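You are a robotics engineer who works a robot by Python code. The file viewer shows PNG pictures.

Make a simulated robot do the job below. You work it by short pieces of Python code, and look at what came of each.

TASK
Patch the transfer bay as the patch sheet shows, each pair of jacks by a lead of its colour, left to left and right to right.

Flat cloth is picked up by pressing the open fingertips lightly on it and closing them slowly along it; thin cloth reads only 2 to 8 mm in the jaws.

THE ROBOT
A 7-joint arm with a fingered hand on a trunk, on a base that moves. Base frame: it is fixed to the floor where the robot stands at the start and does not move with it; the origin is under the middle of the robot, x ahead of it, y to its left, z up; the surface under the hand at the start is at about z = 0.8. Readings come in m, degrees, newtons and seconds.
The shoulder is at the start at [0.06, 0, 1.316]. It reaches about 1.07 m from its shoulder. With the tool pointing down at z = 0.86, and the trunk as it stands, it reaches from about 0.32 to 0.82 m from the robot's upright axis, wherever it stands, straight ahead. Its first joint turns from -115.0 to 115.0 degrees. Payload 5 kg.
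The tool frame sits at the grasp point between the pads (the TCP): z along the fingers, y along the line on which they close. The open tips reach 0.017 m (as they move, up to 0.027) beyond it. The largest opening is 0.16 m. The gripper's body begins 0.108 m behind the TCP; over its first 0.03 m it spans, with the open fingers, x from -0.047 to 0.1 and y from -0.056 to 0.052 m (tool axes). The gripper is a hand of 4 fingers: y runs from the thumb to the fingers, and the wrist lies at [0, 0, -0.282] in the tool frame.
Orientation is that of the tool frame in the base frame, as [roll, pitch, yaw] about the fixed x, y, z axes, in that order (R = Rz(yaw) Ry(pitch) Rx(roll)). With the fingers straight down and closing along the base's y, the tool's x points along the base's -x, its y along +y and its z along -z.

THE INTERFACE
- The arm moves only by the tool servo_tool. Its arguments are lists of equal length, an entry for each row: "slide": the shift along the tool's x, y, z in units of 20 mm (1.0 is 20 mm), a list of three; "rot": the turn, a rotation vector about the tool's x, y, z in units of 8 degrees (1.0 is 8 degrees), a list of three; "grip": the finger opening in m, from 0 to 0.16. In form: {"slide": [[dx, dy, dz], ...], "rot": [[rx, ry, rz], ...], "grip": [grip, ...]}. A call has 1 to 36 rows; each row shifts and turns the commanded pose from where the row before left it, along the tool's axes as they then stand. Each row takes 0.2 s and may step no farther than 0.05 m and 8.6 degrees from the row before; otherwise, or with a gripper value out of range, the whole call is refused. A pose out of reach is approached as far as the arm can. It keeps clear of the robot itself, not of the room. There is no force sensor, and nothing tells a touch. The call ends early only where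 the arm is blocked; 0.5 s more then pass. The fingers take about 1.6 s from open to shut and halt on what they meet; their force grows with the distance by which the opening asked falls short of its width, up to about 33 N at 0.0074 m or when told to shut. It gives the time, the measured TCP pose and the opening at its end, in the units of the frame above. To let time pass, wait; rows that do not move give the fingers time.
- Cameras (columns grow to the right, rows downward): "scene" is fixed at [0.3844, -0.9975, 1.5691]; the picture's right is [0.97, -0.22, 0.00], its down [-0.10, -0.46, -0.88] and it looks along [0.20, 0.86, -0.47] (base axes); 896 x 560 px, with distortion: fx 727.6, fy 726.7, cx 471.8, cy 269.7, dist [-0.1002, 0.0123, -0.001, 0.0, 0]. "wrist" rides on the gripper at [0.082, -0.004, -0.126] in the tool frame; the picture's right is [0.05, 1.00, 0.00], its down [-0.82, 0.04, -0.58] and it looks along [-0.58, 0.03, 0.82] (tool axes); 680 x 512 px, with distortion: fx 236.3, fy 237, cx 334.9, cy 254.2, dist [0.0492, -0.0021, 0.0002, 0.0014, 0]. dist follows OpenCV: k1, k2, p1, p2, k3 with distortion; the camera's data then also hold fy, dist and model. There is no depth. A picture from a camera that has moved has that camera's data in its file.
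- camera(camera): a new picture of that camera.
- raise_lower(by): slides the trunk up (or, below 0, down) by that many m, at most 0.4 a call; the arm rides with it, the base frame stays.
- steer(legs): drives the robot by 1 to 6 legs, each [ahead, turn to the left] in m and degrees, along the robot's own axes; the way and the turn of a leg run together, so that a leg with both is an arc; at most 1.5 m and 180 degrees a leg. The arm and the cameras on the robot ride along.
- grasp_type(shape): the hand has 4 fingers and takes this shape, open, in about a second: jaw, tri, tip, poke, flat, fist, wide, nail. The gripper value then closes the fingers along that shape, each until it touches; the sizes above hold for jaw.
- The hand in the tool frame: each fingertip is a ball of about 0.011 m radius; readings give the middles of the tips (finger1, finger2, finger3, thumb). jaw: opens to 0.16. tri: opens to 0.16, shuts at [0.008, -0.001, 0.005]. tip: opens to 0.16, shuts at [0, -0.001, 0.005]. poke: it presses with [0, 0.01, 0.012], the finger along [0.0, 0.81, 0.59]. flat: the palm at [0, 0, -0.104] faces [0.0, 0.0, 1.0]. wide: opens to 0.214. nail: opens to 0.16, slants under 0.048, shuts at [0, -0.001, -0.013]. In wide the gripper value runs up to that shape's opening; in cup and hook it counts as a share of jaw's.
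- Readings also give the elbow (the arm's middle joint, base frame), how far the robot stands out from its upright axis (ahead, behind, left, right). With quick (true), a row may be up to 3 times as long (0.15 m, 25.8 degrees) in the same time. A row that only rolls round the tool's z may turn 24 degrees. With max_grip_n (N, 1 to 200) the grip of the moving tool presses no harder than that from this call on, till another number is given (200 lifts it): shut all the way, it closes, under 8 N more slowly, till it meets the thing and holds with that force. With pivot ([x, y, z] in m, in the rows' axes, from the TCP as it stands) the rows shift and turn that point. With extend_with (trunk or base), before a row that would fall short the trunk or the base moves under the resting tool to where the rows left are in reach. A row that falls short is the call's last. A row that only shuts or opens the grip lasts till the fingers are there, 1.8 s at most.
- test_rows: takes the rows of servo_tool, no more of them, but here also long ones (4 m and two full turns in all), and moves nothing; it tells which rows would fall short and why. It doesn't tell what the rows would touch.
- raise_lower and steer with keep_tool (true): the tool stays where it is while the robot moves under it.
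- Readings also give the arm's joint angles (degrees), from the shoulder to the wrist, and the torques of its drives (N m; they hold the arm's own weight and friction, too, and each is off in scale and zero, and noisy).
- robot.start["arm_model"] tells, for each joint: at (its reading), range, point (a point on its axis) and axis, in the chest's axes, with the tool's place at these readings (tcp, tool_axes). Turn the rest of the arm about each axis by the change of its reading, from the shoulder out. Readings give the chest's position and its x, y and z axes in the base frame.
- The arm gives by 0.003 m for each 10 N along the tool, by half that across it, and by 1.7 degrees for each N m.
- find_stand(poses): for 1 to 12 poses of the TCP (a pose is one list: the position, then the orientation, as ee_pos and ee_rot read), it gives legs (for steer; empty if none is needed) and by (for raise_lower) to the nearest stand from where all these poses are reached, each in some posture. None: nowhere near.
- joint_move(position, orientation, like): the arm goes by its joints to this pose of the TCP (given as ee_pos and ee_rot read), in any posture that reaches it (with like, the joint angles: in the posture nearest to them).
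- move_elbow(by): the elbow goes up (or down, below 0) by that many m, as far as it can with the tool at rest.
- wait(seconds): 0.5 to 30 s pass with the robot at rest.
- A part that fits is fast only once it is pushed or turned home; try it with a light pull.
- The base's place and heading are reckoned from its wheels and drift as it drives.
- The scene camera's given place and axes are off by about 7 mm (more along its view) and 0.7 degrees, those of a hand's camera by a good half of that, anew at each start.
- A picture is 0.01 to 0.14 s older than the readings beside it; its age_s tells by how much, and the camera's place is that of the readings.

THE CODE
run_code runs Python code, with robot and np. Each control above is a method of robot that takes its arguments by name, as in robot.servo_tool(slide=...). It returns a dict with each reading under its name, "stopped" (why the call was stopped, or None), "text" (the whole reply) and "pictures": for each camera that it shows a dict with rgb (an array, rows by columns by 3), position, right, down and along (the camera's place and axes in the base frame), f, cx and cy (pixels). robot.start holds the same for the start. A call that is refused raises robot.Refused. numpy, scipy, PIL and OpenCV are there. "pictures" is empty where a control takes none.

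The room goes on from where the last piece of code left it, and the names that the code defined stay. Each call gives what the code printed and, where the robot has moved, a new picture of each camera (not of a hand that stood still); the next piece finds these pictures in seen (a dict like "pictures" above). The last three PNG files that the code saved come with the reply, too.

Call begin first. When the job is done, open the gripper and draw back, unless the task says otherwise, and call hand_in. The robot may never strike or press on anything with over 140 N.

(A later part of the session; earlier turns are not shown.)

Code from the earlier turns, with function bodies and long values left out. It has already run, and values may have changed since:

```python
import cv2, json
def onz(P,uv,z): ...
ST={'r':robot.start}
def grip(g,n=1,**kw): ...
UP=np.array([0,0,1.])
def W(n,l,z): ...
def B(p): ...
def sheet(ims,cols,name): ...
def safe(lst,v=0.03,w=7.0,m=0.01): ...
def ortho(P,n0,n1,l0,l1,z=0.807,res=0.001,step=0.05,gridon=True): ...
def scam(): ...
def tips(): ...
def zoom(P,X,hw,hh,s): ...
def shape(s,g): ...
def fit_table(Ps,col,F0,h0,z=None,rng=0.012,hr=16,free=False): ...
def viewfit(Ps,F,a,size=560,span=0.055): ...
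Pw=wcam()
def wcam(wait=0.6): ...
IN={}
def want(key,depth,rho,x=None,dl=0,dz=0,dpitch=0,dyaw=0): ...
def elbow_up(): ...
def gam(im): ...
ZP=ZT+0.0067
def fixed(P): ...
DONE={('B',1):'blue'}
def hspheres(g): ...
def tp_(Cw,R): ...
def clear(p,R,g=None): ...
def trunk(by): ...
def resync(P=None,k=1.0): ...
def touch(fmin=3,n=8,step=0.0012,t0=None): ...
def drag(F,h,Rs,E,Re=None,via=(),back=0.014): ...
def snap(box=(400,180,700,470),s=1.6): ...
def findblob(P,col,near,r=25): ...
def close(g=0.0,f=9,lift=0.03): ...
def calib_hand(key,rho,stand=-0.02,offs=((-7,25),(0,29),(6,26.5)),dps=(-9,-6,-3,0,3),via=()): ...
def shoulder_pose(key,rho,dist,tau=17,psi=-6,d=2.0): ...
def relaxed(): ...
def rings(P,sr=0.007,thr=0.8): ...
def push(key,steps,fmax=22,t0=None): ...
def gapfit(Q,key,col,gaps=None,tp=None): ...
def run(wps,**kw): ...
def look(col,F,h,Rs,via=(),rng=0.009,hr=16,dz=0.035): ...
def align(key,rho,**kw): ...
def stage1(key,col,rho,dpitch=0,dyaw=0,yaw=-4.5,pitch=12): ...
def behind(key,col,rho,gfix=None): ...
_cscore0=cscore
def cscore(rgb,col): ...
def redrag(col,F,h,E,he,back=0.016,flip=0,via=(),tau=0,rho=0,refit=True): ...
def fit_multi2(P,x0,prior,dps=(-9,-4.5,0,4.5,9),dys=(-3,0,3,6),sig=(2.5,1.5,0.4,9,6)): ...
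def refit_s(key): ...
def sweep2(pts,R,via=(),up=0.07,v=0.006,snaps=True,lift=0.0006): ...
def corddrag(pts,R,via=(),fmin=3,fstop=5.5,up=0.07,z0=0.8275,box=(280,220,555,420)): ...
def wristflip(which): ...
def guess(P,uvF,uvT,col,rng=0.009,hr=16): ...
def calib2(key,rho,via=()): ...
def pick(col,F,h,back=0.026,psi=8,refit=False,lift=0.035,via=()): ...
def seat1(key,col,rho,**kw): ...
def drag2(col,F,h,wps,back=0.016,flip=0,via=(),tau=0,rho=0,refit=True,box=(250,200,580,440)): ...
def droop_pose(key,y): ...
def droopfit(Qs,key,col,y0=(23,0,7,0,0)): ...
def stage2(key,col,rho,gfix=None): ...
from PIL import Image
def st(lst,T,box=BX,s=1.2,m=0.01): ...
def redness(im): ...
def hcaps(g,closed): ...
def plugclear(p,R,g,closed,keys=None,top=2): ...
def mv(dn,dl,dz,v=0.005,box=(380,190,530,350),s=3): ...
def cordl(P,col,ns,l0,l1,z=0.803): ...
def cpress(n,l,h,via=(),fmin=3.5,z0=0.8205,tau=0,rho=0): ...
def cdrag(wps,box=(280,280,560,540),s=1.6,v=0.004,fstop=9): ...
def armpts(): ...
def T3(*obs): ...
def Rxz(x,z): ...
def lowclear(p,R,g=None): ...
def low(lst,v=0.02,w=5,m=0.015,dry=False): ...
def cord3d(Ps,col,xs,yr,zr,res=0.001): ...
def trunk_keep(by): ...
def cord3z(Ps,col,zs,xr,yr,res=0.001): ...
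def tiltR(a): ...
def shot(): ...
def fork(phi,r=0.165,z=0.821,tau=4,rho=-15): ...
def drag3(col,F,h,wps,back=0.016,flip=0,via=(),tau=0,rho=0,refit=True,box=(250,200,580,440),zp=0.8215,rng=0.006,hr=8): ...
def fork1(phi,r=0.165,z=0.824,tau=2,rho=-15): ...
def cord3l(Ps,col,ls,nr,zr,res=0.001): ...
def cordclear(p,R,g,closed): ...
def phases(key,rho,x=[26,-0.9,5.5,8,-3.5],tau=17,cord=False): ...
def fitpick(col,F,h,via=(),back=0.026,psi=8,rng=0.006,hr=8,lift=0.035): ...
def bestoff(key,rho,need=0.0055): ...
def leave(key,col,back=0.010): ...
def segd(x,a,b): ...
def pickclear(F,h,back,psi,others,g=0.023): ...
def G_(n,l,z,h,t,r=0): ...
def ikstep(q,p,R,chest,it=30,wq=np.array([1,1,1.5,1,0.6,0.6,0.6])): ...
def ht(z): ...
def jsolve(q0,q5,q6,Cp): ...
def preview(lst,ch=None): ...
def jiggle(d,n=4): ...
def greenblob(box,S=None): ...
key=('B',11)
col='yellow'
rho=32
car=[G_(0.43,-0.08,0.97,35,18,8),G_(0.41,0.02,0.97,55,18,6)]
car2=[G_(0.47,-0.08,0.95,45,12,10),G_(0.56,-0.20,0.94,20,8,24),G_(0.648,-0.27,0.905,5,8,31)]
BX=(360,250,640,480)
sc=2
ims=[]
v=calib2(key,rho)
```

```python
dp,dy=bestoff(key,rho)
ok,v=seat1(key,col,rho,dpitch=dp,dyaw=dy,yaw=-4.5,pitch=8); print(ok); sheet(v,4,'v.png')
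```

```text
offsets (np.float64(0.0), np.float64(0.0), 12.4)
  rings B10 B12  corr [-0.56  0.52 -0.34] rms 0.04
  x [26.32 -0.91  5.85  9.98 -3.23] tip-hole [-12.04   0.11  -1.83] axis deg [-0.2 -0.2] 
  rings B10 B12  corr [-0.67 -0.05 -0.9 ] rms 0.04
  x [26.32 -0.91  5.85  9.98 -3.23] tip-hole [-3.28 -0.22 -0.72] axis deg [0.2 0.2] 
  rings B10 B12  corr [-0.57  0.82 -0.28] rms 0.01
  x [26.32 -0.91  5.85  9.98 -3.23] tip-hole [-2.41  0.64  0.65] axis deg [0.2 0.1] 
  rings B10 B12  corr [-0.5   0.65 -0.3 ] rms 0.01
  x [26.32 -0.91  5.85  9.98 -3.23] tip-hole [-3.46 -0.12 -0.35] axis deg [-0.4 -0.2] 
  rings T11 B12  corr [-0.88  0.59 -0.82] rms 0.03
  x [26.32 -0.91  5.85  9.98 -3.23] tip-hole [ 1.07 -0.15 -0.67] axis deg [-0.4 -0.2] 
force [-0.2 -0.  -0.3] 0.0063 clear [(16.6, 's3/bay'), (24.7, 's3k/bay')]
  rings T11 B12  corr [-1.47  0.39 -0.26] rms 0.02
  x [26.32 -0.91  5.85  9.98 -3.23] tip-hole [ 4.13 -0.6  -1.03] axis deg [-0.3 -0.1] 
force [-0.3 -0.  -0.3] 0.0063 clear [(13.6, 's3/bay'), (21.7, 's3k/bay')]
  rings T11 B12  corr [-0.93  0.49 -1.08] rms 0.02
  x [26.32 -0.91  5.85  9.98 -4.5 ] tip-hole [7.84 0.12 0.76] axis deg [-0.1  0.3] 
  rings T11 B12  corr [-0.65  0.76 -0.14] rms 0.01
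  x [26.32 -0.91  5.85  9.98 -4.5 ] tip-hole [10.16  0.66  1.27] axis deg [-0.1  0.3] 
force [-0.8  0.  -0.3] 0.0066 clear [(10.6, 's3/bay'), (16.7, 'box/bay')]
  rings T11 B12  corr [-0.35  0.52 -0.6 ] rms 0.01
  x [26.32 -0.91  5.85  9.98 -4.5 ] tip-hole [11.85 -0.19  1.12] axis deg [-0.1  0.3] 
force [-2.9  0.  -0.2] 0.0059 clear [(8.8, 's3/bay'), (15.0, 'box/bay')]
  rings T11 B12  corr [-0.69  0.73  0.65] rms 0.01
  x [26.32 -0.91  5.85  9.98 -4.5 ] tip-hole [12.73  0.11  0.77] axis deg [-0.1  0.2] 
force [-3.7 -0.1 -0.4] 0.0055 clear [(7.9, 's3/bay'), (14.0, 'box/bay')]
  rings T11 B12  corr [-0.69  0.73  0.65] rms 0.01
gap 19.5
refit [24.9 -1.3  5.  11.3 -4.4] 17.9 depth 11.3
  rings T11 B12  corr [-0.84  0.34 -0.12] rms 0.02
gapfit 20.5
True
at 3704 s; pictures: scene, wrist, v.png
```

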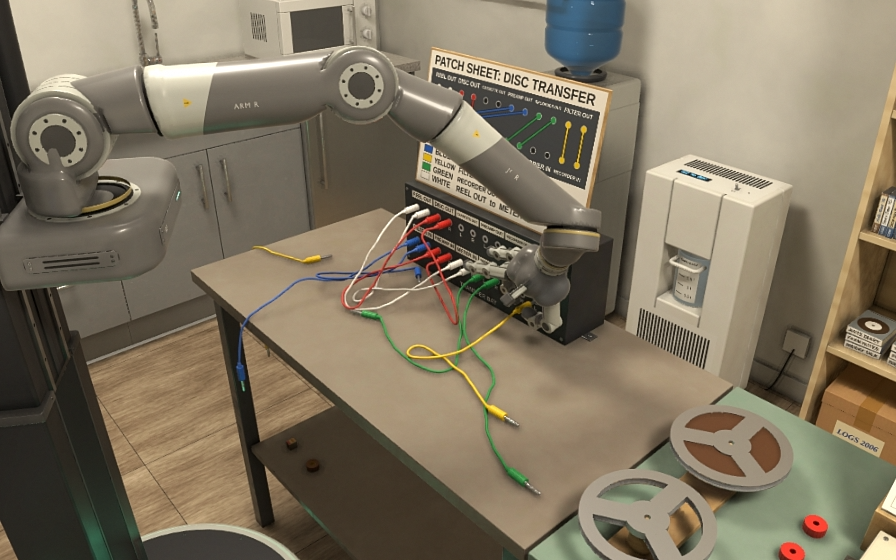

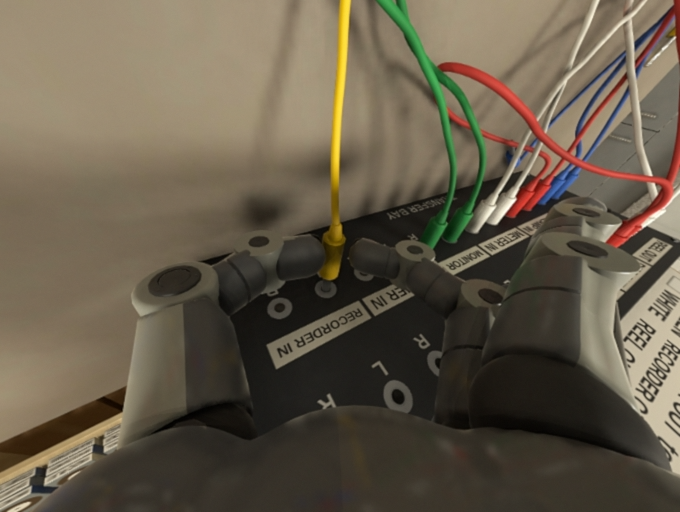

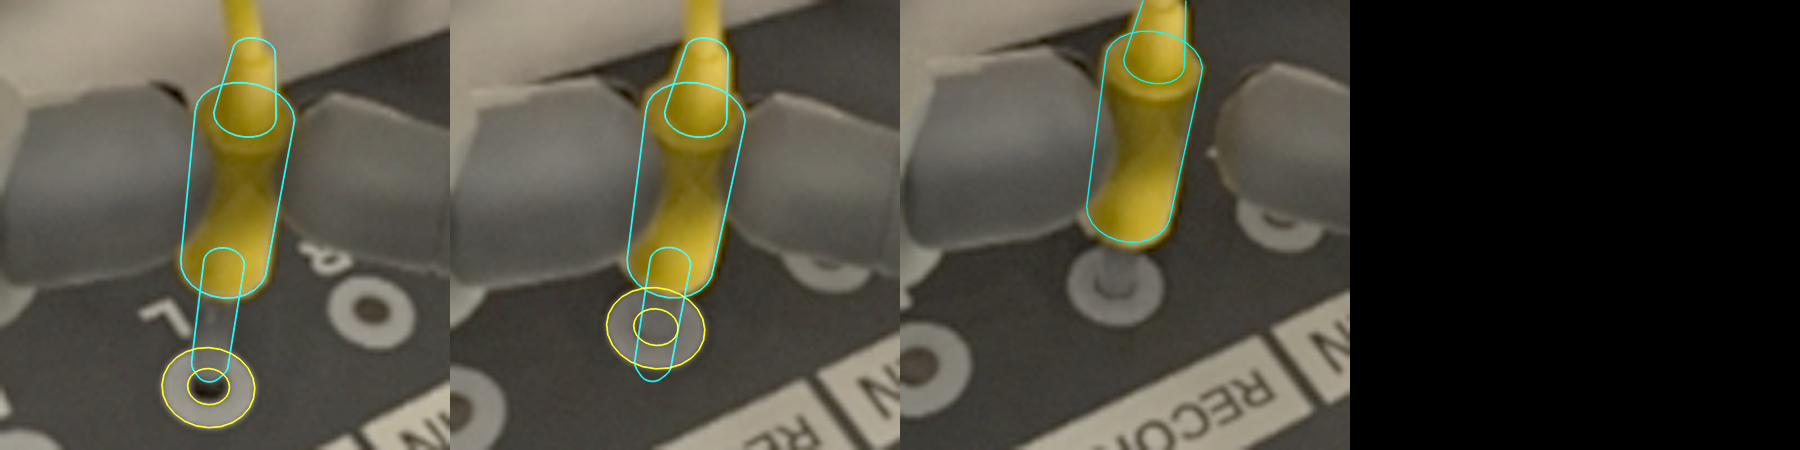

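```python
ok,v=stage2(key,col,rho,gfix=18.5); print(ok, DONE.get(key)); sheet(v,4,'v.png')
```

```text
rings T11 B12  corr [-1.25  1.04 -0.31] rms 0.01
  rings T10 T11 B10 B12  corr [-0.49  0.05 -0.4 ] rms 0.13
gap 19.5 off [-0.051  -0.0069 -1.7399]
  rings T10 B12  corr [-1.05  1.19 -0.39] rms 0.03
pinch [-59.9   0.2   0.6] 0.0011
  pinch [-56.9  -0.7   0.7] f [-1.1  0.1 -0.2] w 0.0009 clr [(22, 's3/bay')] 2
  pinch [-54.1  -0.8   1.4] f [-1.2  0.2 -0.1] w 0.0008 clr [(19, 's3/bay')] 2
  pinch [-52.2  -1.    1.1] f [-5.   0.6 -1.3] w 0.0008 clr [(17, 's3/bay')] 2
  pinch [-51.4  -1.2   0.3] f [-8.   1.7 -0. ] w 0.0008 clr [(17, 's3/bay')] 2
  pinch [-51.   -1.3   0.3] f [-11.3   1.6   0.6] w 0.0009 clr [(16, 's3/bay')] 2
  pinch [-46.2  -1.2   0.8] f [-7.8  2.2 -0.7] w 0.0008 clr [(11, 's3/bay')] 2
  pinch [-44.   -1.3   0.4] f [-12.1   2.9   1.1] w 0.0008 clr [(9, 's3/bay')] 2
  pinch [-42.4  -1.4   0.4] f [-13.5   3.9   0.4] w 0.0008 clr [(8, 's3/bay')] 2
  pinch [-40.4  -1.6   0.4] f [-13.1   3.8  -0.4] w 0.0008 clr [(6, 's3/bay')] 2
  pinch [-40.4  -1.5   0.3] f [-15.3   3.5   0.2] w 0.0008 clr [(6, 's3/bay')] 2
  pinch [-40.2  -1.6  -0.1] f [-21.6   4.2   1.4] w 0.0009 clr [(6, 's3/bay')] 2
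  rings T7 T8 T12 B9 B10 B12  corr [ 0.07  0.61 -1.49] rms 0.03
gap wrist 2.0 scene 3.0
True yellow
at 3738 s; pictures: scene, wrist, v.png
```

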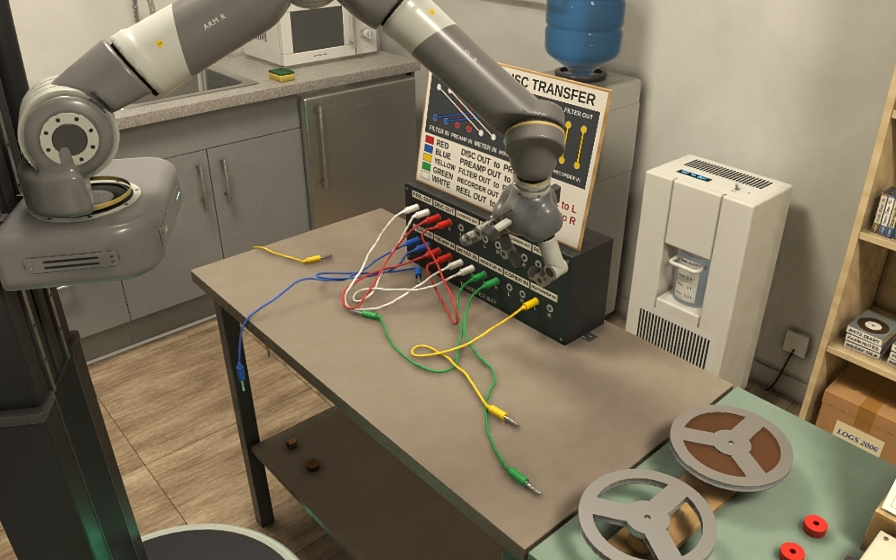

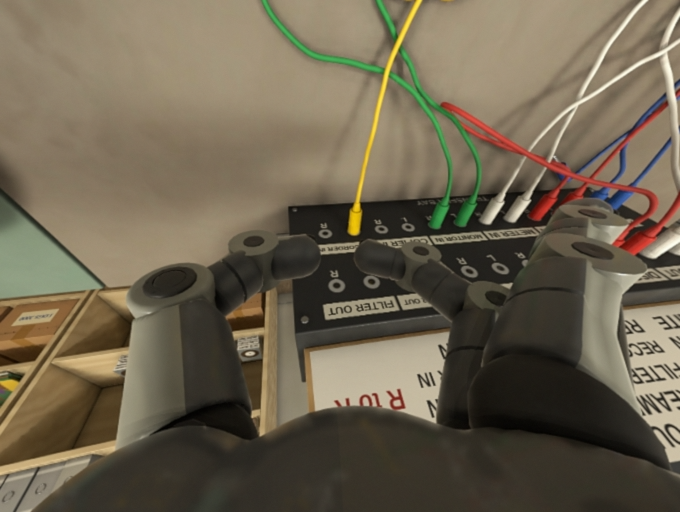

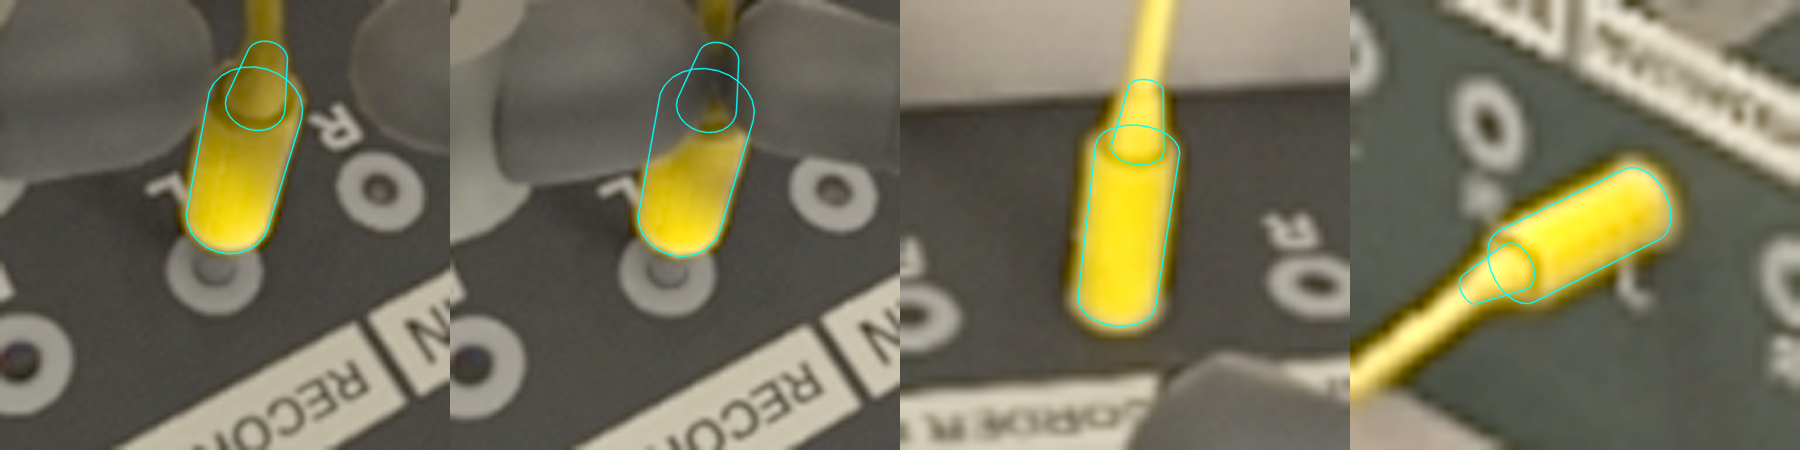

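```python
SKIP=set()
safe([G_(0.58,-0.27,1.06,3,3,8)]);wristflip('pos');print(elbow_up());resync()
FL_=W(0.585,0.266,ZP);hL=-12
pre=[G_(0.50,0.10,1.06,0,0),G_(0.55,0.26,0.95,-4,10,2)]
lift=[G_(0.56,0.271,0.845,-4,10,2),G_(0.55,0.28,0.90,-30,22,0),G_(0.54,0.31,1.0,-32,45),G_(0.53,0.34,1.15,-28,65),G_(0.53,0.35,1.30,-25,75),G_(0.53,0.33,1.44,-25,75)]
carry=[G_(0.56,0.15,1.50,-35,75),G_(0.56,-0.15,1.50,-60,75),G_(0.60,-0.45,1.46,-80,75)]
ch=np.array(ST['r']['chest position'])
for dz in (0,-0.12,-0.22):
    print(dz);preview(pre+lift+carry,ch+UP*dz)
```

```text
t 3747.5 p [0.496, 0.0754, 1.0795] [-179.8, -0.1, -150.4] g 0.0199 q [-0.6, 20.5, 10.8, 121.8, -18.0, 44.4, -115.3]
[0.2288, 0.0104, 1.6463]
0
   [-31.  28.  18. 118. -25.  42. -73.] elbow [ 0.26 -0.02  1.62] wrist [0.5  0.1  1.33]
   [-51.  47.  14. 104. -44.  28. -29.] elbow [0.34 0.09 1.53] wrist [0.5  0.26 1.21]
   [-54.  61.  11.  96. -51.  22. -20.] elbow [0.38 0.12 1.45] wrist [0.51 0.27 1.11]
   [-68.  56.   4.  99. -64.  34.  21.] elbow [0.32 0.18 1.49] wrist [0.46 0.33 1.15]
   [-82.  51.   2. 100. -85.  60.  35.] elbow [0.25 0.22 1.51] wrist [0.38 0.41 1.19]
   [-91.  42.   1. 102. -99.  83.  27.] elbow [0.19 0.22 1.56] wrist [0.32 0.46 1.26]
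   [ -94.   31.   -0.  102. -108.   94.   14.] elbow [0.16 0.18 1.61] wrist [0.3  0.46 1.37]
   [ -93.   19.   -1.   98. -107.   97.   -4.] elbow [0.13 0.11 1.65] wrist [0.3  0.44 1.51]
   [ -83.    4.   -5.  108. -106.   93.   -8.] elbow [0.09 0.02 1.68] wrist [0.35 0.3  1.57]
   [ -61.   -4.  -15.  116. -107.   86.   -5.] elbow [ 0.07 -0.03  1.69] wrist [0.43 0.08 1.57]
   [-33.  19. -26.  97. -97.  61.   2.] elbow [ 0.21 -0.04  1.65] wrist [ 0.56 -0.19  1.53]
every row is in reach
-0.12
   [-27.  15.  21. 114. -23.  60. -84.] elbow [ 0.19 -0.02  1.54] wrist [0.5  0.1  1.33]
   [-45.  35.  22. 105. -40.  41. -42.] elbow [0.29 0.05 1.48] wrist [0.5  0.26 1.21]
   [-48.  47.  19. 102. -48.  33. -29.] elbow [0.34 0.08 1.41] wrist [0.51 0.27 1.11]
   [-59.  42.  15. 103. -64.  47.  10.] elbow [0.3  0.12 1.44] wrist [0.46 0.33 1.15]
   [-72.  38.  14. 102. -87.  72.  21.] elbow [0.24 0.16 1.46] wrist [0.38 0.41 1.19]
   [ -81.   31.   14.  100. -104.   94.   11.] elbow [0.19 0.16 1.49] wrist [0.32 0.46 1.26]
   [ -83.   23.   13.   96. -113.  104.   -4.] elbow [0.16 0.12 1.52] wrist [0.3  0.46 1.37]
   [ -82.   15.   13.   86. -112.  106.  -24.] elbow [0.13 0.08 1.54] wrist [0.3  0.44 1.51]
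   [ -70.    1.    8.   94. -106.   99.  -27.] elbow [0.09 0.   1.56] wrist [0.35 0.3  1.57]
   [ -48.   -6.   -2.  102. -103.   89.  -25.] elbow [ 0.05 -0.03  1.57] wrist [0.43 0.08 1.57]
   [-22.  15. -13.  83. -93.  69. -19.] elbow [ 0.19 -0.06  1.54] wrist [ 0.56 -0.19  1.53]
every row is in reach
-0.22
   [-25.   9.  23. 107. -26.  77. -92.] elbow [ 0.15 -0.02  1.46] wrist [0.5  0.1  1.33]
   [-42.  26.  26. 102. -36.  54. -52.] elbow [0.25 0.03 1.41] wrist [0.5  0.26 1.21]
   [-44.  37.  24. 103. -43.  43. -40.] elbow [0.3  0.05 1.36] wrist [0.51 0.27 1.11]
   [-54.  33.  22. 102. -60.  58.  -2.] elbow [0.27 0.08 1.38] wrist [0.46 0.33 1.15]
   [-66.  30.  22. 100. -86.  81.   8.] elbow [0.22 0.11 1.4 ] wrist [0.38 0.41 1.19]
   [ -75.   25.   22.   95. -106.  102.   -3.] elbow [0.18 0.12 1.41] wrist [0.32 0.46 1.26]
   [ -77.   19.   21.   87. -117.  110.  -20.] elbow [0.15 0.1  1.43] wrist [0.3  0.46 1.37]
   [ -77.   16.   20.   70. -118.  114.  -41.] elbow [0.14 0.08 1.44] wrist [0.3  0.44 1.51]
   [ -63.    4.   16.   76. -109.  105.  -44.] elbow [0.1  0.01 1.46] wrist [0.35 0.3  1.57]
   [ -40.   -4.    5.   85. -100.   94.  -41.] elbow [ 0.06 -0.03  1.47] wrist [0.43 0.08 1.57]
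   [-15.  16.  -5.  67. -89.  76. -37.] elbow [ 0.19 -0.07  1.44] wrist [ 0.56 -0.19  1.53]
every row is in reach
at 3749 s; pictures: scene, wrist
```

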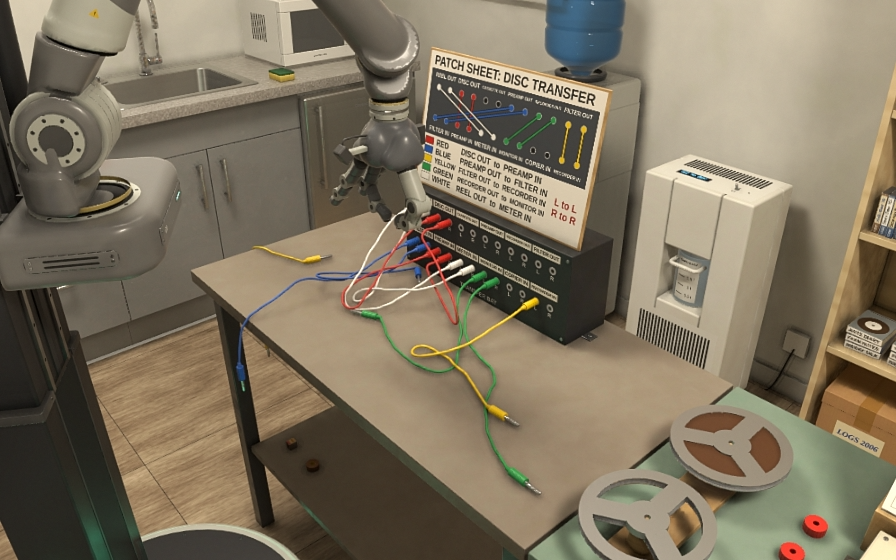

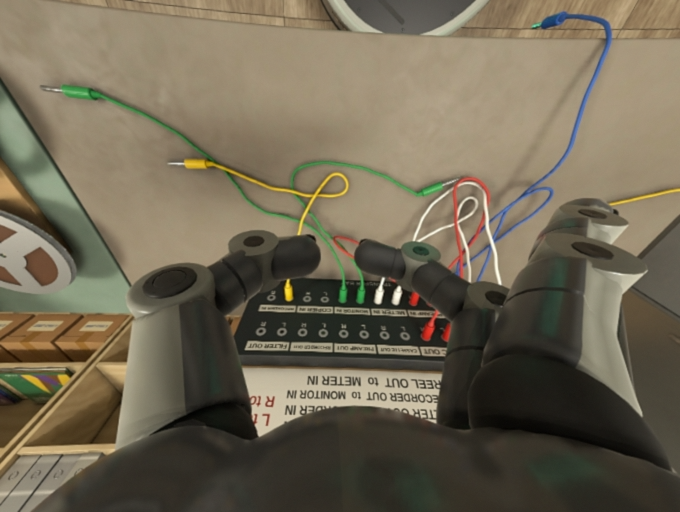

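```python
carry=[G_(0.56,0.15,1.50,-35,75),G_(0.56,-0.15,1.50,-60,75),G_(0.65,-0.50,1.44,-85,75)]
down=[G_(0.65,-0.50,1.385,-85,73),G_(0.575,-0.44,1.27,-88,60),G_(0.51,-0.37,1.14,-85,35),G_(0.48,-0.32,1.03,-55,14),G_(0.50,-0.30,0.96,-10,9,8),G_(0.57,-0.30,0.93,3,8,22),G_(0.648,-0.306,0.905,5,8,31)]
preview(pre+lift+carry+down)
shape('nail',0.023)
safe(pre,v=0.03);P=wcam(0.6);resync(P)
FL_,hL,c,a=fit_table([P],'yellow',FL_,hL,rng=0.009,hr=8);print(B(FL_),hL,c)
sheet(viewfit([P],FL_,a,450),1,'v.png')
```

```text
[-31.  28.  18. 118. -25.  42. -73.] elbow [ 0.26 -0.02  1.62] wrist [0.5  0.1  1.33]
   [-51.  47.  14. 104. -44.  28. -29.] elbow [0.34 0.09 1.53] wrist [0.5  0.26 1.21]
   [-54.  61.  11.  96. -51.  22. -20.] elbow [0.38 0.12 1.45] wrist [0.51 0.27 1.11]
   [-68.  56.   4.  99. -64.  34.  21.] elbow [0.32 0.18 1.49] wrist [0.46 0.33 1.15]
   [-82.  51.   2. 100. -85.  60.  35.] elbow [0.25 0.22 1.51] wrist [0.38 0.41 1.19]
   [-91.  42.   1. 102. -99.  83.  27.] elbow [0.19 0.22 1.56] wrist [0.32 0.46 1.26]
   [ -94.   31.   -0.  102. -108.   94.   14.] elbow [0.16 0.18 1.61] wrist [0.3  0.46 1.37]
   [ -93.   19.   -1.   98. -107.   97.   -4.] elbow [0.13 0.11 1.65] wrist [0.3  0.44 1.51]
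   [ -83.    4.   -5.  108. -106.   93.   -8.] elbow [0.09 0.02 1.68] wrist [0.35 0.3  1.57]
   [ -61.   -4.  -15.  116. -107.   86.   -5.] elbow [ 0.07 -0.03  1.69] wrist [0.43 0.08 1.57]
   [-27.  33. -25.  80. -88.  62.  -3.] elbow [ 0.29 -0.06  1.6 ] wrist [ 0.63 -0.24  1.51]
   [-26.  35. -25.  83. -88.  60.   3.] elbow [ 0.3  -0.06  1.59] wrist [ 0.63 -0.24  1.46]
   [-29.  30. -24. 101. -82.  56.  11.] elbow [ 0.28 -0.05  1.62] wrist [ 0.57 -0.21  1.4 ]
   [-25.  26. -21. 115. -54.  36.   1.] elbow [ 0.25 -0.06  1.63] wrist [ 0.5  -0.22  1.36]
   [ -6.  30.  -8. 120. -11.  19. -65.] elbow [ 0.26 -0.13  1.61] wrist [ 0.44 -0.27  1.29]
   [  14.   43.    9.  112.    8.   26. -137.] elbow [ 0.27 -0.23  1.56] wrist [ 0.45 -0.33  1.22]
   [  16.   58.   11.   87.    3.   53. -157.] elbow [ 0.3  -0.27  1.47] wrist [ 0.54 -0.4   1.18]
   [  12.   75.   12.   57.   -3.   76. -162.] elbow [ 0.34 -0.28  1.36] wrist [ 0.62 -0.44  1.13]
every row is in reach
[0.5812 0.2674 0.8072] -17.151491412053776 -1.6373587715710776
at 3754 s; pictures: scene, wrist, v.png
```

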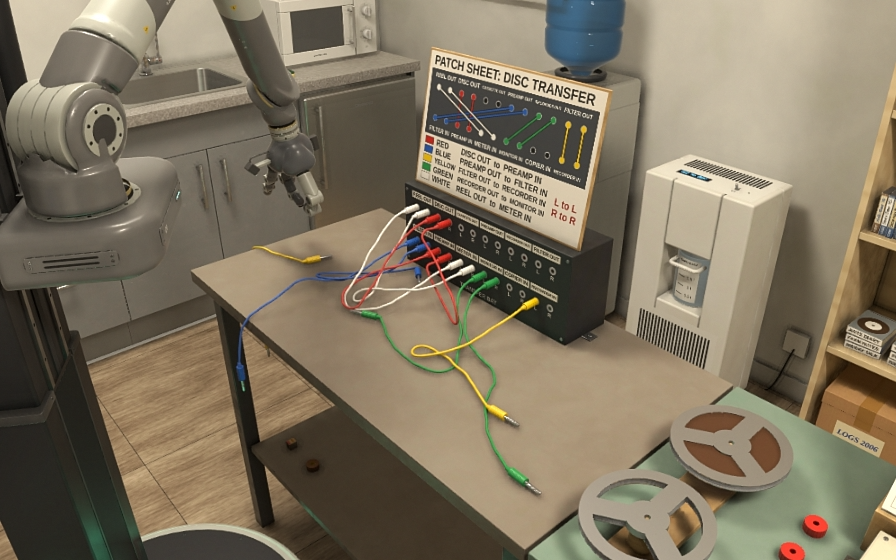

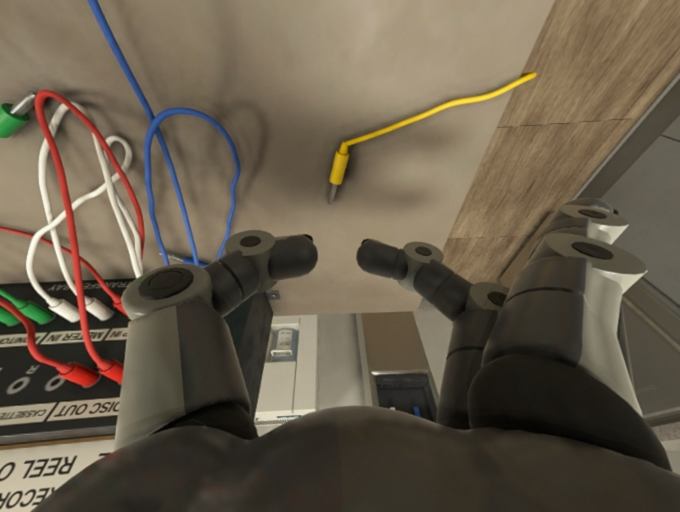

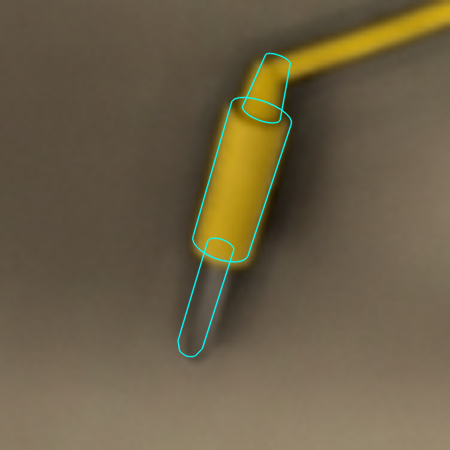

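```python
print([ (j['range']) for j in robot.start['arm_model']['joints']] if 'joints' in robot.start['arm_model'] else robot.start['arm_model'].keys())
im,off=zoom(P,FL_,30,30,1);sc_=cscore(im,'yellow');print(np.round(sc_[14:34:3,24:46],1))
```

```text
dict_keys(['at', 'range', 'point', 'axis', 'slides', 'tcp', 'tool_axes'])
[[0.  0.  0.2 0.7 0.9 1.  1.  1.  1.  1.  1.  1.  1.  1.  1.  1.  1.  0.8 0.7 0.2 0.  0. ]
 [0.  0.  0.6 0.9 1.  1.  1.  1.  1.  1.  1.  1.  1.  1.  1.  1.  0.7 0.7 0.4 0.  0.  0. ]
 [0.  0.4 0.8 1.  1.  1.  1.  1.  1.  1.  1.  1.  1.  1.  1.  0.8 1.  0.6 0.1 0.  0.  0. ]
 [0.3 0.8 1.  1.  1.  1.  1.  1.  1.  1.  1.  1.  1.  1.  0.9 0.9 0.7 0.1 0.  0.  0.  0. ]
 [0.6 0.9 1.  1.  1.  1.  1.  1.  1.  1.  1.  1.  1.  0.9 0.8 0.6 0.1 0.  0.  0.  0.  0. ]
 [0.7 0.9 1.  1.  1.  1.  1.  1.  1.  1.  1.  1.  0.9 0.7 0.4 0.1 0.  0.  0.  0.  0.  0. ]
 [0.4 0.6 0.7 0.8 1.  1.  1.  1.  1.  1.  1.  0.8 0.6 0.4 0.1 0.  0.  0.  0.  0.  0.  0. ]]
at 3754 s; pictures: none, as the robot has not moved
```

```python
print(robot.start['arm_model']['range'])
_cscore1=cscore
def cscore(rgb,col):
    if col!='yellow': return _cscore1(rgb,col)
    f=rgb.astype(np.float32);y=(f[...,0]+f[...,1])/2-f[...,2];m=_cscore0(rgb,col)>0.9
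    if m.sum()<6: return _cscore0(rgb,col)
    hi=np.percentile(y[m],60);lo=np.median(y[~m]) if (~m).sum()>5 else 15
    return np.clip((y-lo)/(hi-lo),0,1.1)*(cv2.dilate(_cscore0(rgb,col).astype(np.float32),np.ones((3,3)))>0.3)
FL_,hL,c,a=fit_table([P],'yellow',FL_,-12,rng=0.006,hr=8);print(B(FL_),hL,c)
sheet(viewfit([P],FL_,a,450),1,'v.png')
```

```text
[[-112.0, 112.0], [-18.0, 155.0], [-147.0, 147.0], [2.0, 147.0], [-164.0, 164.0], [-164.0, 164.0], [-172.0, 172.0]]
[0.5821 0.2675 0.8072] -15.484577501643233 -1.2280934620632689
at 3754 s; pictures: v.png
```

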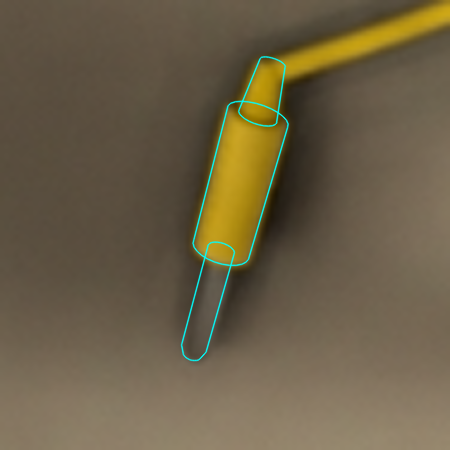

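```python
key=('B',12);col='yellow';rho=32
IN['x']=np.array([26.3,-0.9,5.9,10,-4.5])
preview(lift[1:]+carry+down+[want(key,0.0,rho),want(key,0.012,rho,dyaw=3),want(key,0.012,rho,dyaw=-3)])
print(pickclear(FL_,hL,0.026,8,{})[0])
```

```text
[-78.  56.  -8.  99. -44.  28.  11.] elbow [0.29 0.22 1.48] wrist [0.46 0.33 1.15]
   [-94.  52. -14. 100. -69.  50.  32.] elbow [0.2  0.26 1.51] wrist [0.38 0.41 1.19]
   [-103.   43.  -16.  102.  -87.   73.   28.] elbow [0.14 0.25 1.55] wrist [0.32 0.46 1.26]
   [-107.   32.  -18.  102.  -98.   85.   15.] elbow [0.12 0.2  1.61] wrist [0.3  0.46 1.37]
   [-108.   20.  -19.   98. -100.   91.   -3.] elbow [0.1  0.13 1.65] wrist [0.3  0.44 1.51]
   [-100.    4.  -23.  109. -105.   92.   -7.] elbow [0.09 0.02 1.68] wrist [0.35 0.3  1.57]
   [ -79.   -4.  -32.  117. -108.   87.   -6.] elbow [ 0.07 -0.04  1.69] wrist [0.43 0.08 1.57]
   [-37.  36. -42.  80. -76.  55.  -5.] elbow [ 0.31 -0.03  1.59] wrist [ 0.63 -0.24  1.51]
   [-36.  39. -41.  83. -75.  52.   1.] elbow [ 0.32 -0.03  1.58] wrist [ 0.63 -0.24  1.46]
   [-41.  34. -40. 101. -70.  48.   9.] elbow [ 0.29 -0.01  1.6 ] wrist [ 0.57 -0.21  1.4 ]
   [-37.  29. -35. 115. -41.  32.  -8.] elbow [ 0.27 -0.03  1.62] wrist [ 0.5  -0.22  1.36]
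   [-13.  31. -17. 120.   5.  20. -79.] elbow [ 0.27 -0.11  1.61] wrist [ 0.44 -0.27  1.29]
   [   6.   42.   -1.  112.   23.   28. -150.] elbow [ 0.29 -0.2   1.56] wrist [ 0.45 -0.33  1.22]
   [   8.   58.    1.   87.   14.   56. -166.] elbow [ 0.33 -0.24  1.47] wrist [ 0.54 -0.4   1.18]
   [   7.   75.    1.   57.    7.   79. -168.] elbow [ 0.36 -0.26  1.36] wrist [ 0.62 -0.44  1.13]
   [   6.   81.    2.   49.   12.   77. -168.] elbow [ 0.37 -0.26  1.32] wrist [ 0.64 -0.44  1.09]
   [   6.   86.    2.   40.    8.   84. -169.] elbow [ 0.37 -0.25  1.29] wrist [ 0.66 -0.45  1.09]
   [   6.   81.    2.   49.   14.   75. -164.] elbow [ 0.37 -0.25  1.32] wrist [ 0.64 -0.44  1.09]
every row is in reach
[]
at 3754 s; pictures: scene, wrist
```

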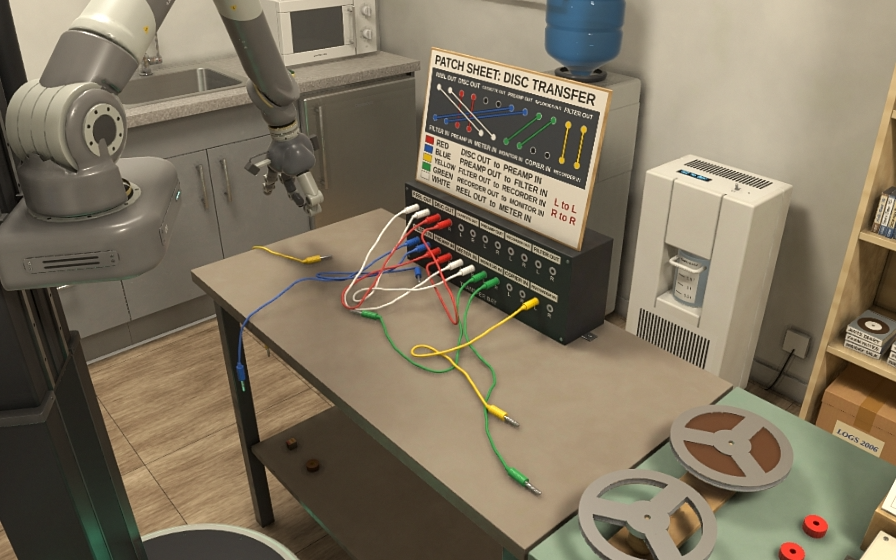

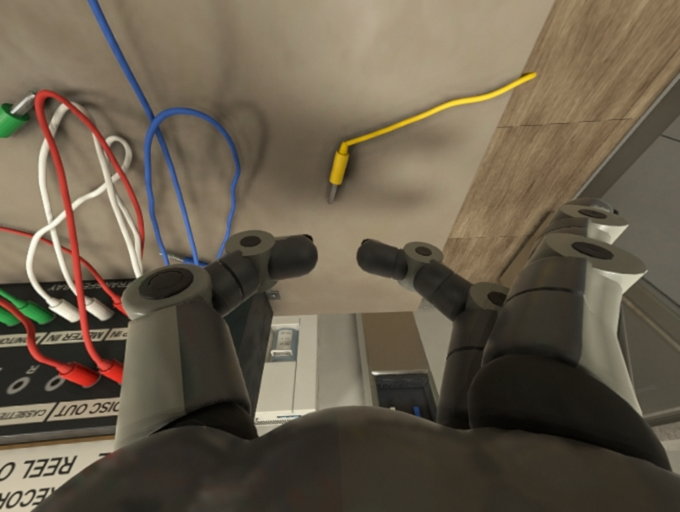

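```python
v=fitpick('yellow',FL_,hL,back=0.026,psi=8,rng=0.003,lift=0.014); sheet(v,3,'v.png');SKIP={key}
```

```text
fit [0.5836 0.2669 0.8072] -15.5 -1.09
fit [0.5836 0.2669 0.8072] -15.5 0 shift [0. 0. 0.] off [-1.1106 -1.2454 -0.5423] [-63.6, 61.3, -0.6, 95.6, -23.4, 17.3, -35.2]
  z 0.8149 cmd 0.8145 f [-0.3 -0.1  0.3]
  z 0.8132 cmd 0.8133 f [ 0.5  0.2 -0.7]
  z 0.8138 cmd 0.8121 f [-0.  -0.1  0. ]
  z 0.8122 cmd 0.8109 f [ 1.5 -0.3  1.6]
  z 0.812 cmd 0.8097 f [ 0.5 -1.   5. ]
pinch-aim [-0.6  1.3 -1.5]
  cands [(56.8, 25.9, 11.1), (56.6, 25.8, 11.1), (56.5, 25.8, 11.1)]
width 0.0092 0.0068 x [25.86 -1.03  6.04 11.09 -4.31] {0: (4.0, -0.22), 1: (3.5, -0.37), 2: (20.0, 0.18), 3: (11.0, -0.17), 4: (3.0, -0.27), 5: (9.0, 0.08)}
at 3773 s; pictures: scene, wrist, v.png
```

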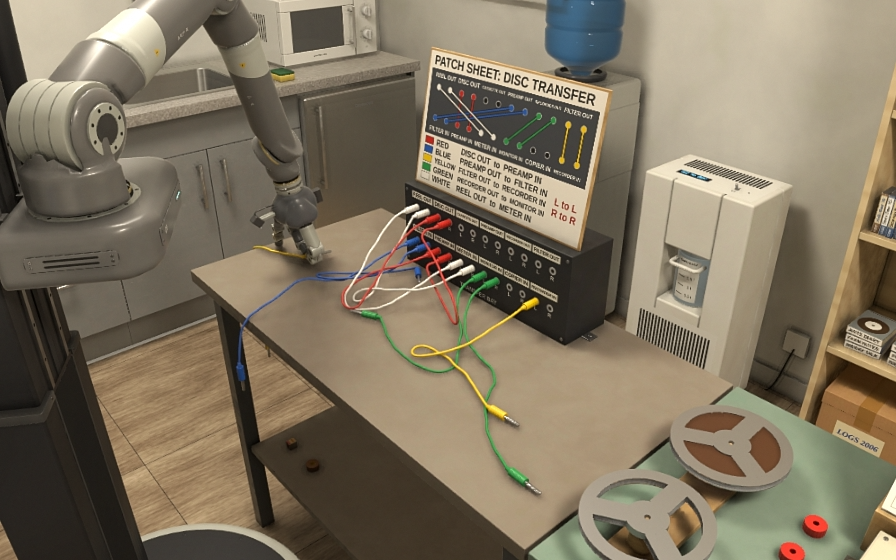

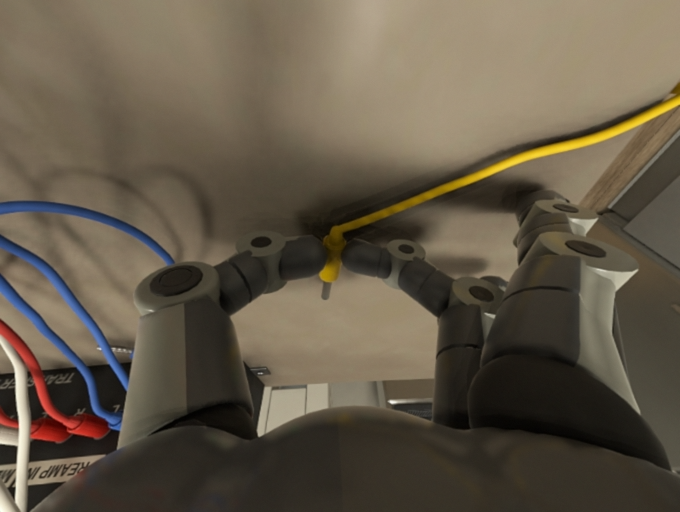

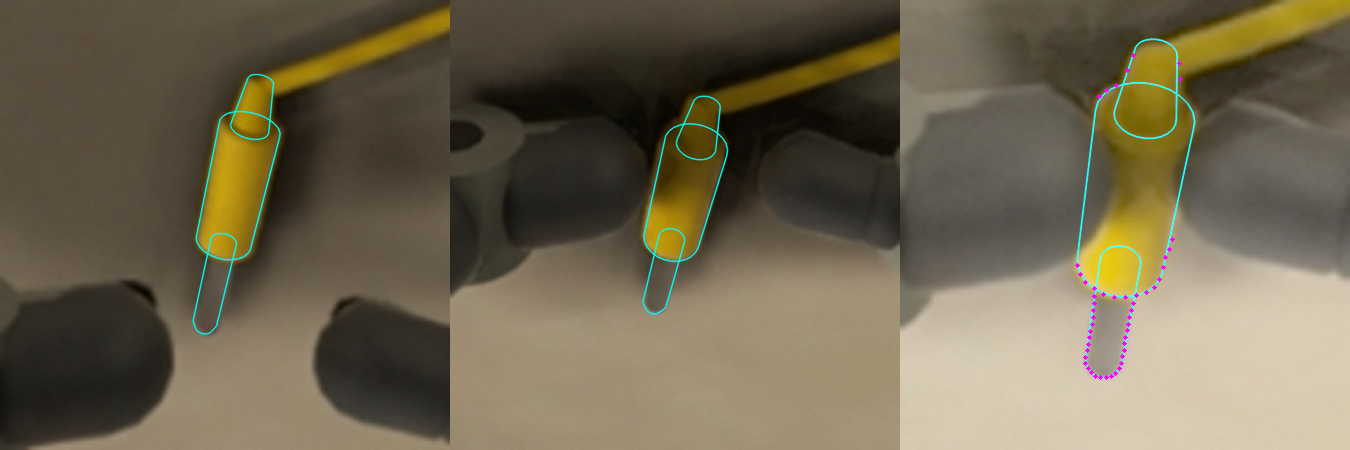

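```python
lift=[G_(0.555,0.275,0.85,-18,12,1),G_(0.55,0.28,0.90,-35,26,0),G_(0.54,0.31,1.0,-36,48),G_(0.53,0.35,1.15,-30,66),G_(0.525,0.37,1.27,-27,75),G_(0.525,0.37,1.44,-27,75)]
preview(lift)
BX=(120,20,420,400);sc=1.4
ims=[];st(lift[:3],3.4,BX,sc,m=-0.02);Pw=[wcam(0)];st(lift[3:5],3.4,BX,sc);Pw.append(wcam(0));sheet(ims,2,'v.png')
```

```text
[-69.  60.  -4.  96. -24.  20. -22.] elbow [0.33 0.19 1.46] wrist [0.5  0.29 1.11]
   [-85.  58. -15.  97. -39.  29.  13.] elbow [0.26 0.25 1.47] wrist [0.45 0.35 1.14]
   [-100.   55.  -20.   97.  -62.   52.   30.] elbow [0.18 0.28 1.49] wrist [0.38 0.43 1.18]
   [-109.   47.  -23.   98.  -80.   72.   25.] elbow [0.12 0.27 1.54] wrist [0.32 0.47 1.26]
   [-113.   39.  -25.   97.  -90.   83.   16.] elbow [0.1  0.24 1.58] wrist [0.29 0.49 1.34]
   [-114.   27.  -27.   89.  -94.   93.   -7.] elbow [0.09 0.17 1.63] wrist [0.29 0.49 1.51]
every row is in reach
w 0.0068 [0.54 0.31 1.  ]
w 0.0 [0.525 0.37  1.27 ]
Traceback (most recent call last):
  File "code300", line 4, in <module>
    ims=[];st(lift[:3],3.4,BX,sc,m=-0.02);Pw=[wcam(0)];st(lift[3:5],3.4,BX,sc);Pw.append(wcam(0));sheet(ims,2,'v.png')
                                                       ~~^^^^^^^^^^^^^^^^^^^^^
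  File "code198", line 5, in st
    if w<0.002: sheet(ims,min(4,len(ims)),'v.png');raise Stop('plug lost')
                                                   ^^^^^^^^^^^^^^^^^^^^^^^
Stop: plug lost
at 3782 s; pictures: scene, wrist, v.png
```

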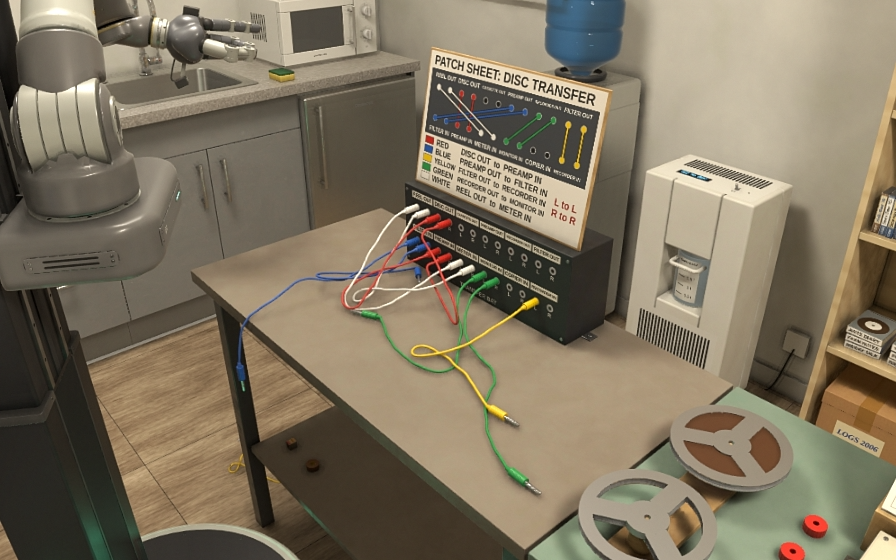

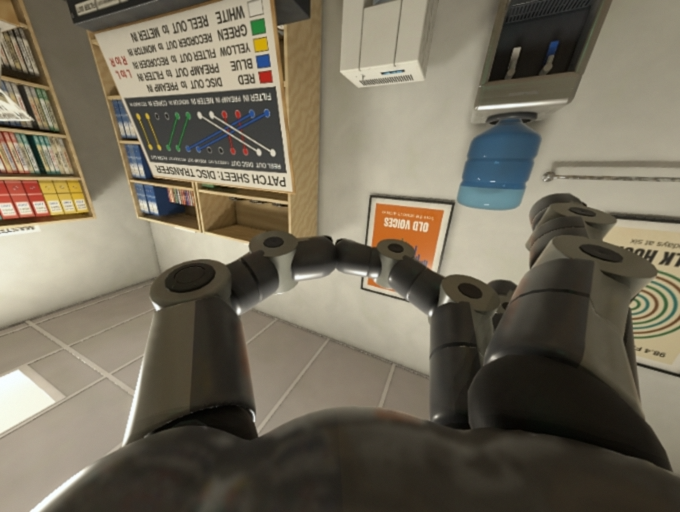

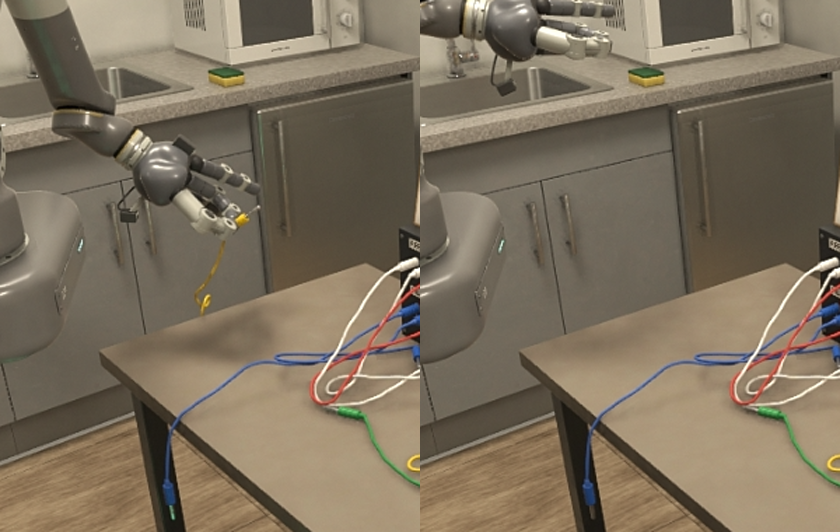

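```python
S=scam()
for uv in ((236,465),(272,478)): print(B(np.array(onz(S,uv,0.004)).reshape(-1)).round(3))
Image.fromarray(cv2.resize(S['rgb'][420:520,200:320],None,fx=7,fy=7,interpolation=cv2.INTER_CUBIC)).save('z.png')
sheet([gam(Pw[0]['rgb'])],1,'o.png')
grip(0.023,max_grip_n=200);SKIP=set()
lst=[G_(0.53,0.35,1.15,-30,50),G_(0.50,0.42,1.05,-20,10),G_(0.44,0.55,0.92,0,-10)]
preview(lst)
```

```text
[0.426 0.633 0.004]
[0.482 0.511 0.004]
   [-89.  38.  -2.  98. -80.  71.  18.] elbow [0.19 0.2  1.58] wrist [0.35 0.45 1.32]
   [-76.  44.   4.  88. -31.  53. -23.] elbow [0.26 0.19 1.55] wrist [0.46 0.44 1.31]
   [-79.  73.   9.  53. -20.  72. -57.] elbow [0.3  0.26 1.38] wrist [0.49 0.55 1.18]
every row is in reach
at 3784 s; pictures: scene, wrist, z.png, o.png
```

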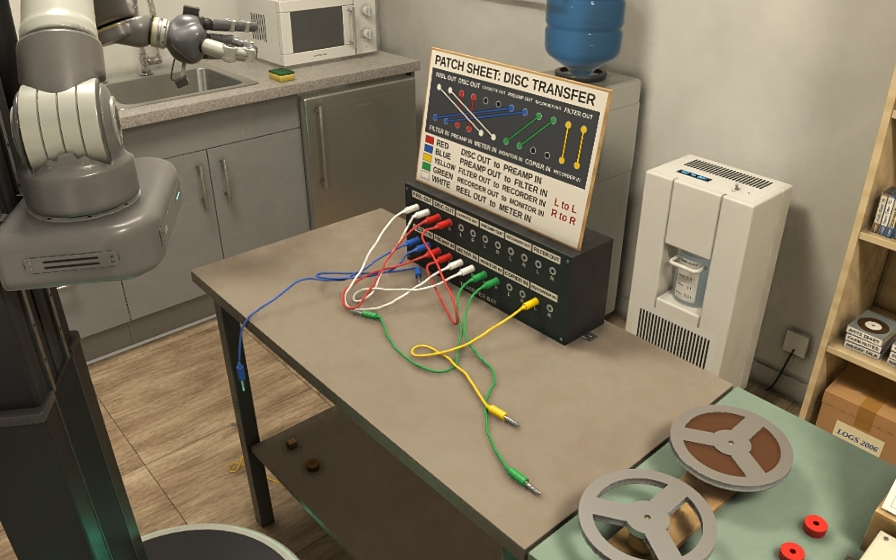

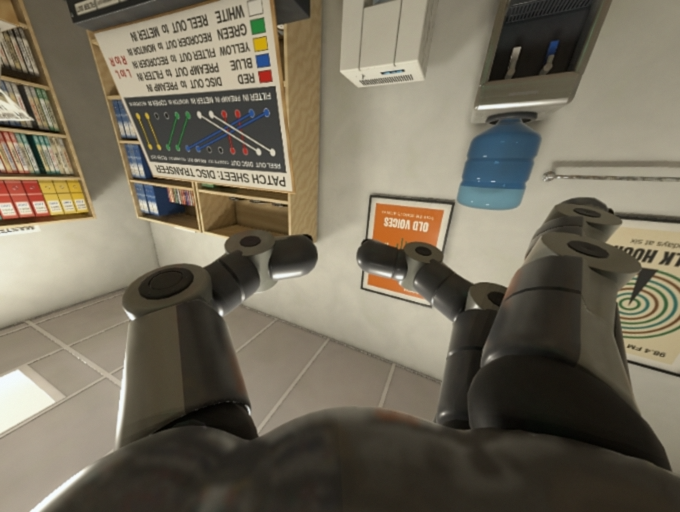

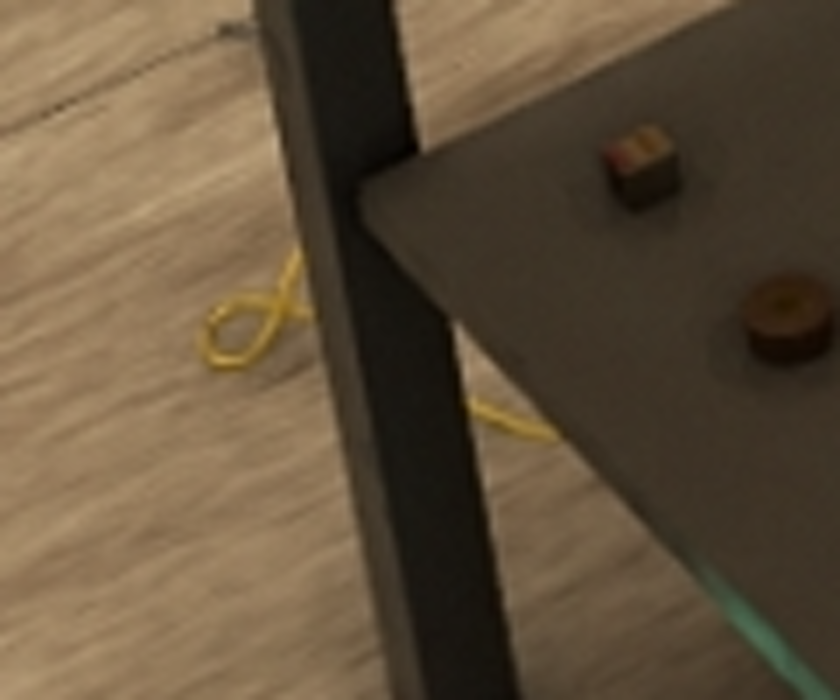

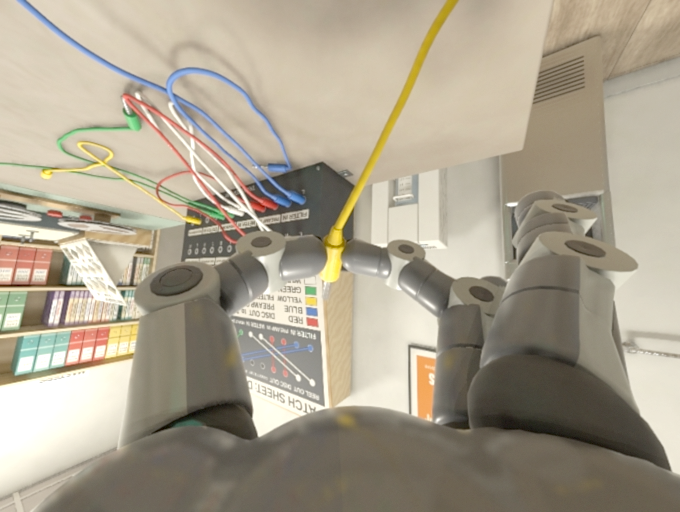

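```python
safe(lst,v=0.03);Pf=wcam(0.6);resync(Pf)
Image.fromarray(ortho(Pf,0.0,1.0,0.2,1.3,z=0.004,res=0.0012,step=0.1)).save('o.png')
print({k:v for k,v in ST['r'].items() if k not in ('text','pictures')})
```

```text
{'stopped': None, 'time': 3789.0, 'ee_pos': [0.1048, 0.6949, 0.908], 'ee_rot': [180.0, -9.8, -150.4], 'grip_width': 0.0226, 'shape': 'nail', 'fingertips': [[0.0295, 0.1215, -0.0121], [-0.0001, 0.0228, -0.0125], [-0.0298, 0.1215, -0.0127], [0.0005, -0.0244, -0.0143]], 'joint angles': [-67.8, 76.5, 35.1, 53.5, -50.9, 75.0, -45.4], 'joint torques': [2.16, -32.93, 5.77, -8.93, 0.24, 0.02, -0.11], 'elbow': [0.1828, 0.3618, 1.3548], 'trunk travel left (down, up)': [-0.906, 0.084], 'robot x, y, heading': [0.0019, 0.0026, 0.1], 'stands out': [0.302, 0.302, 0.835, 0.345], 'chest position': [0.0005, 0.0008, 1.2979], 'chest axes': [[1.0, 0.0, 0.0], [0.0, 1.0, -0.0004], [0.0, 0.0004, 1.0]]}
at 3789 s; pictures: scene, wrist, o.png
```

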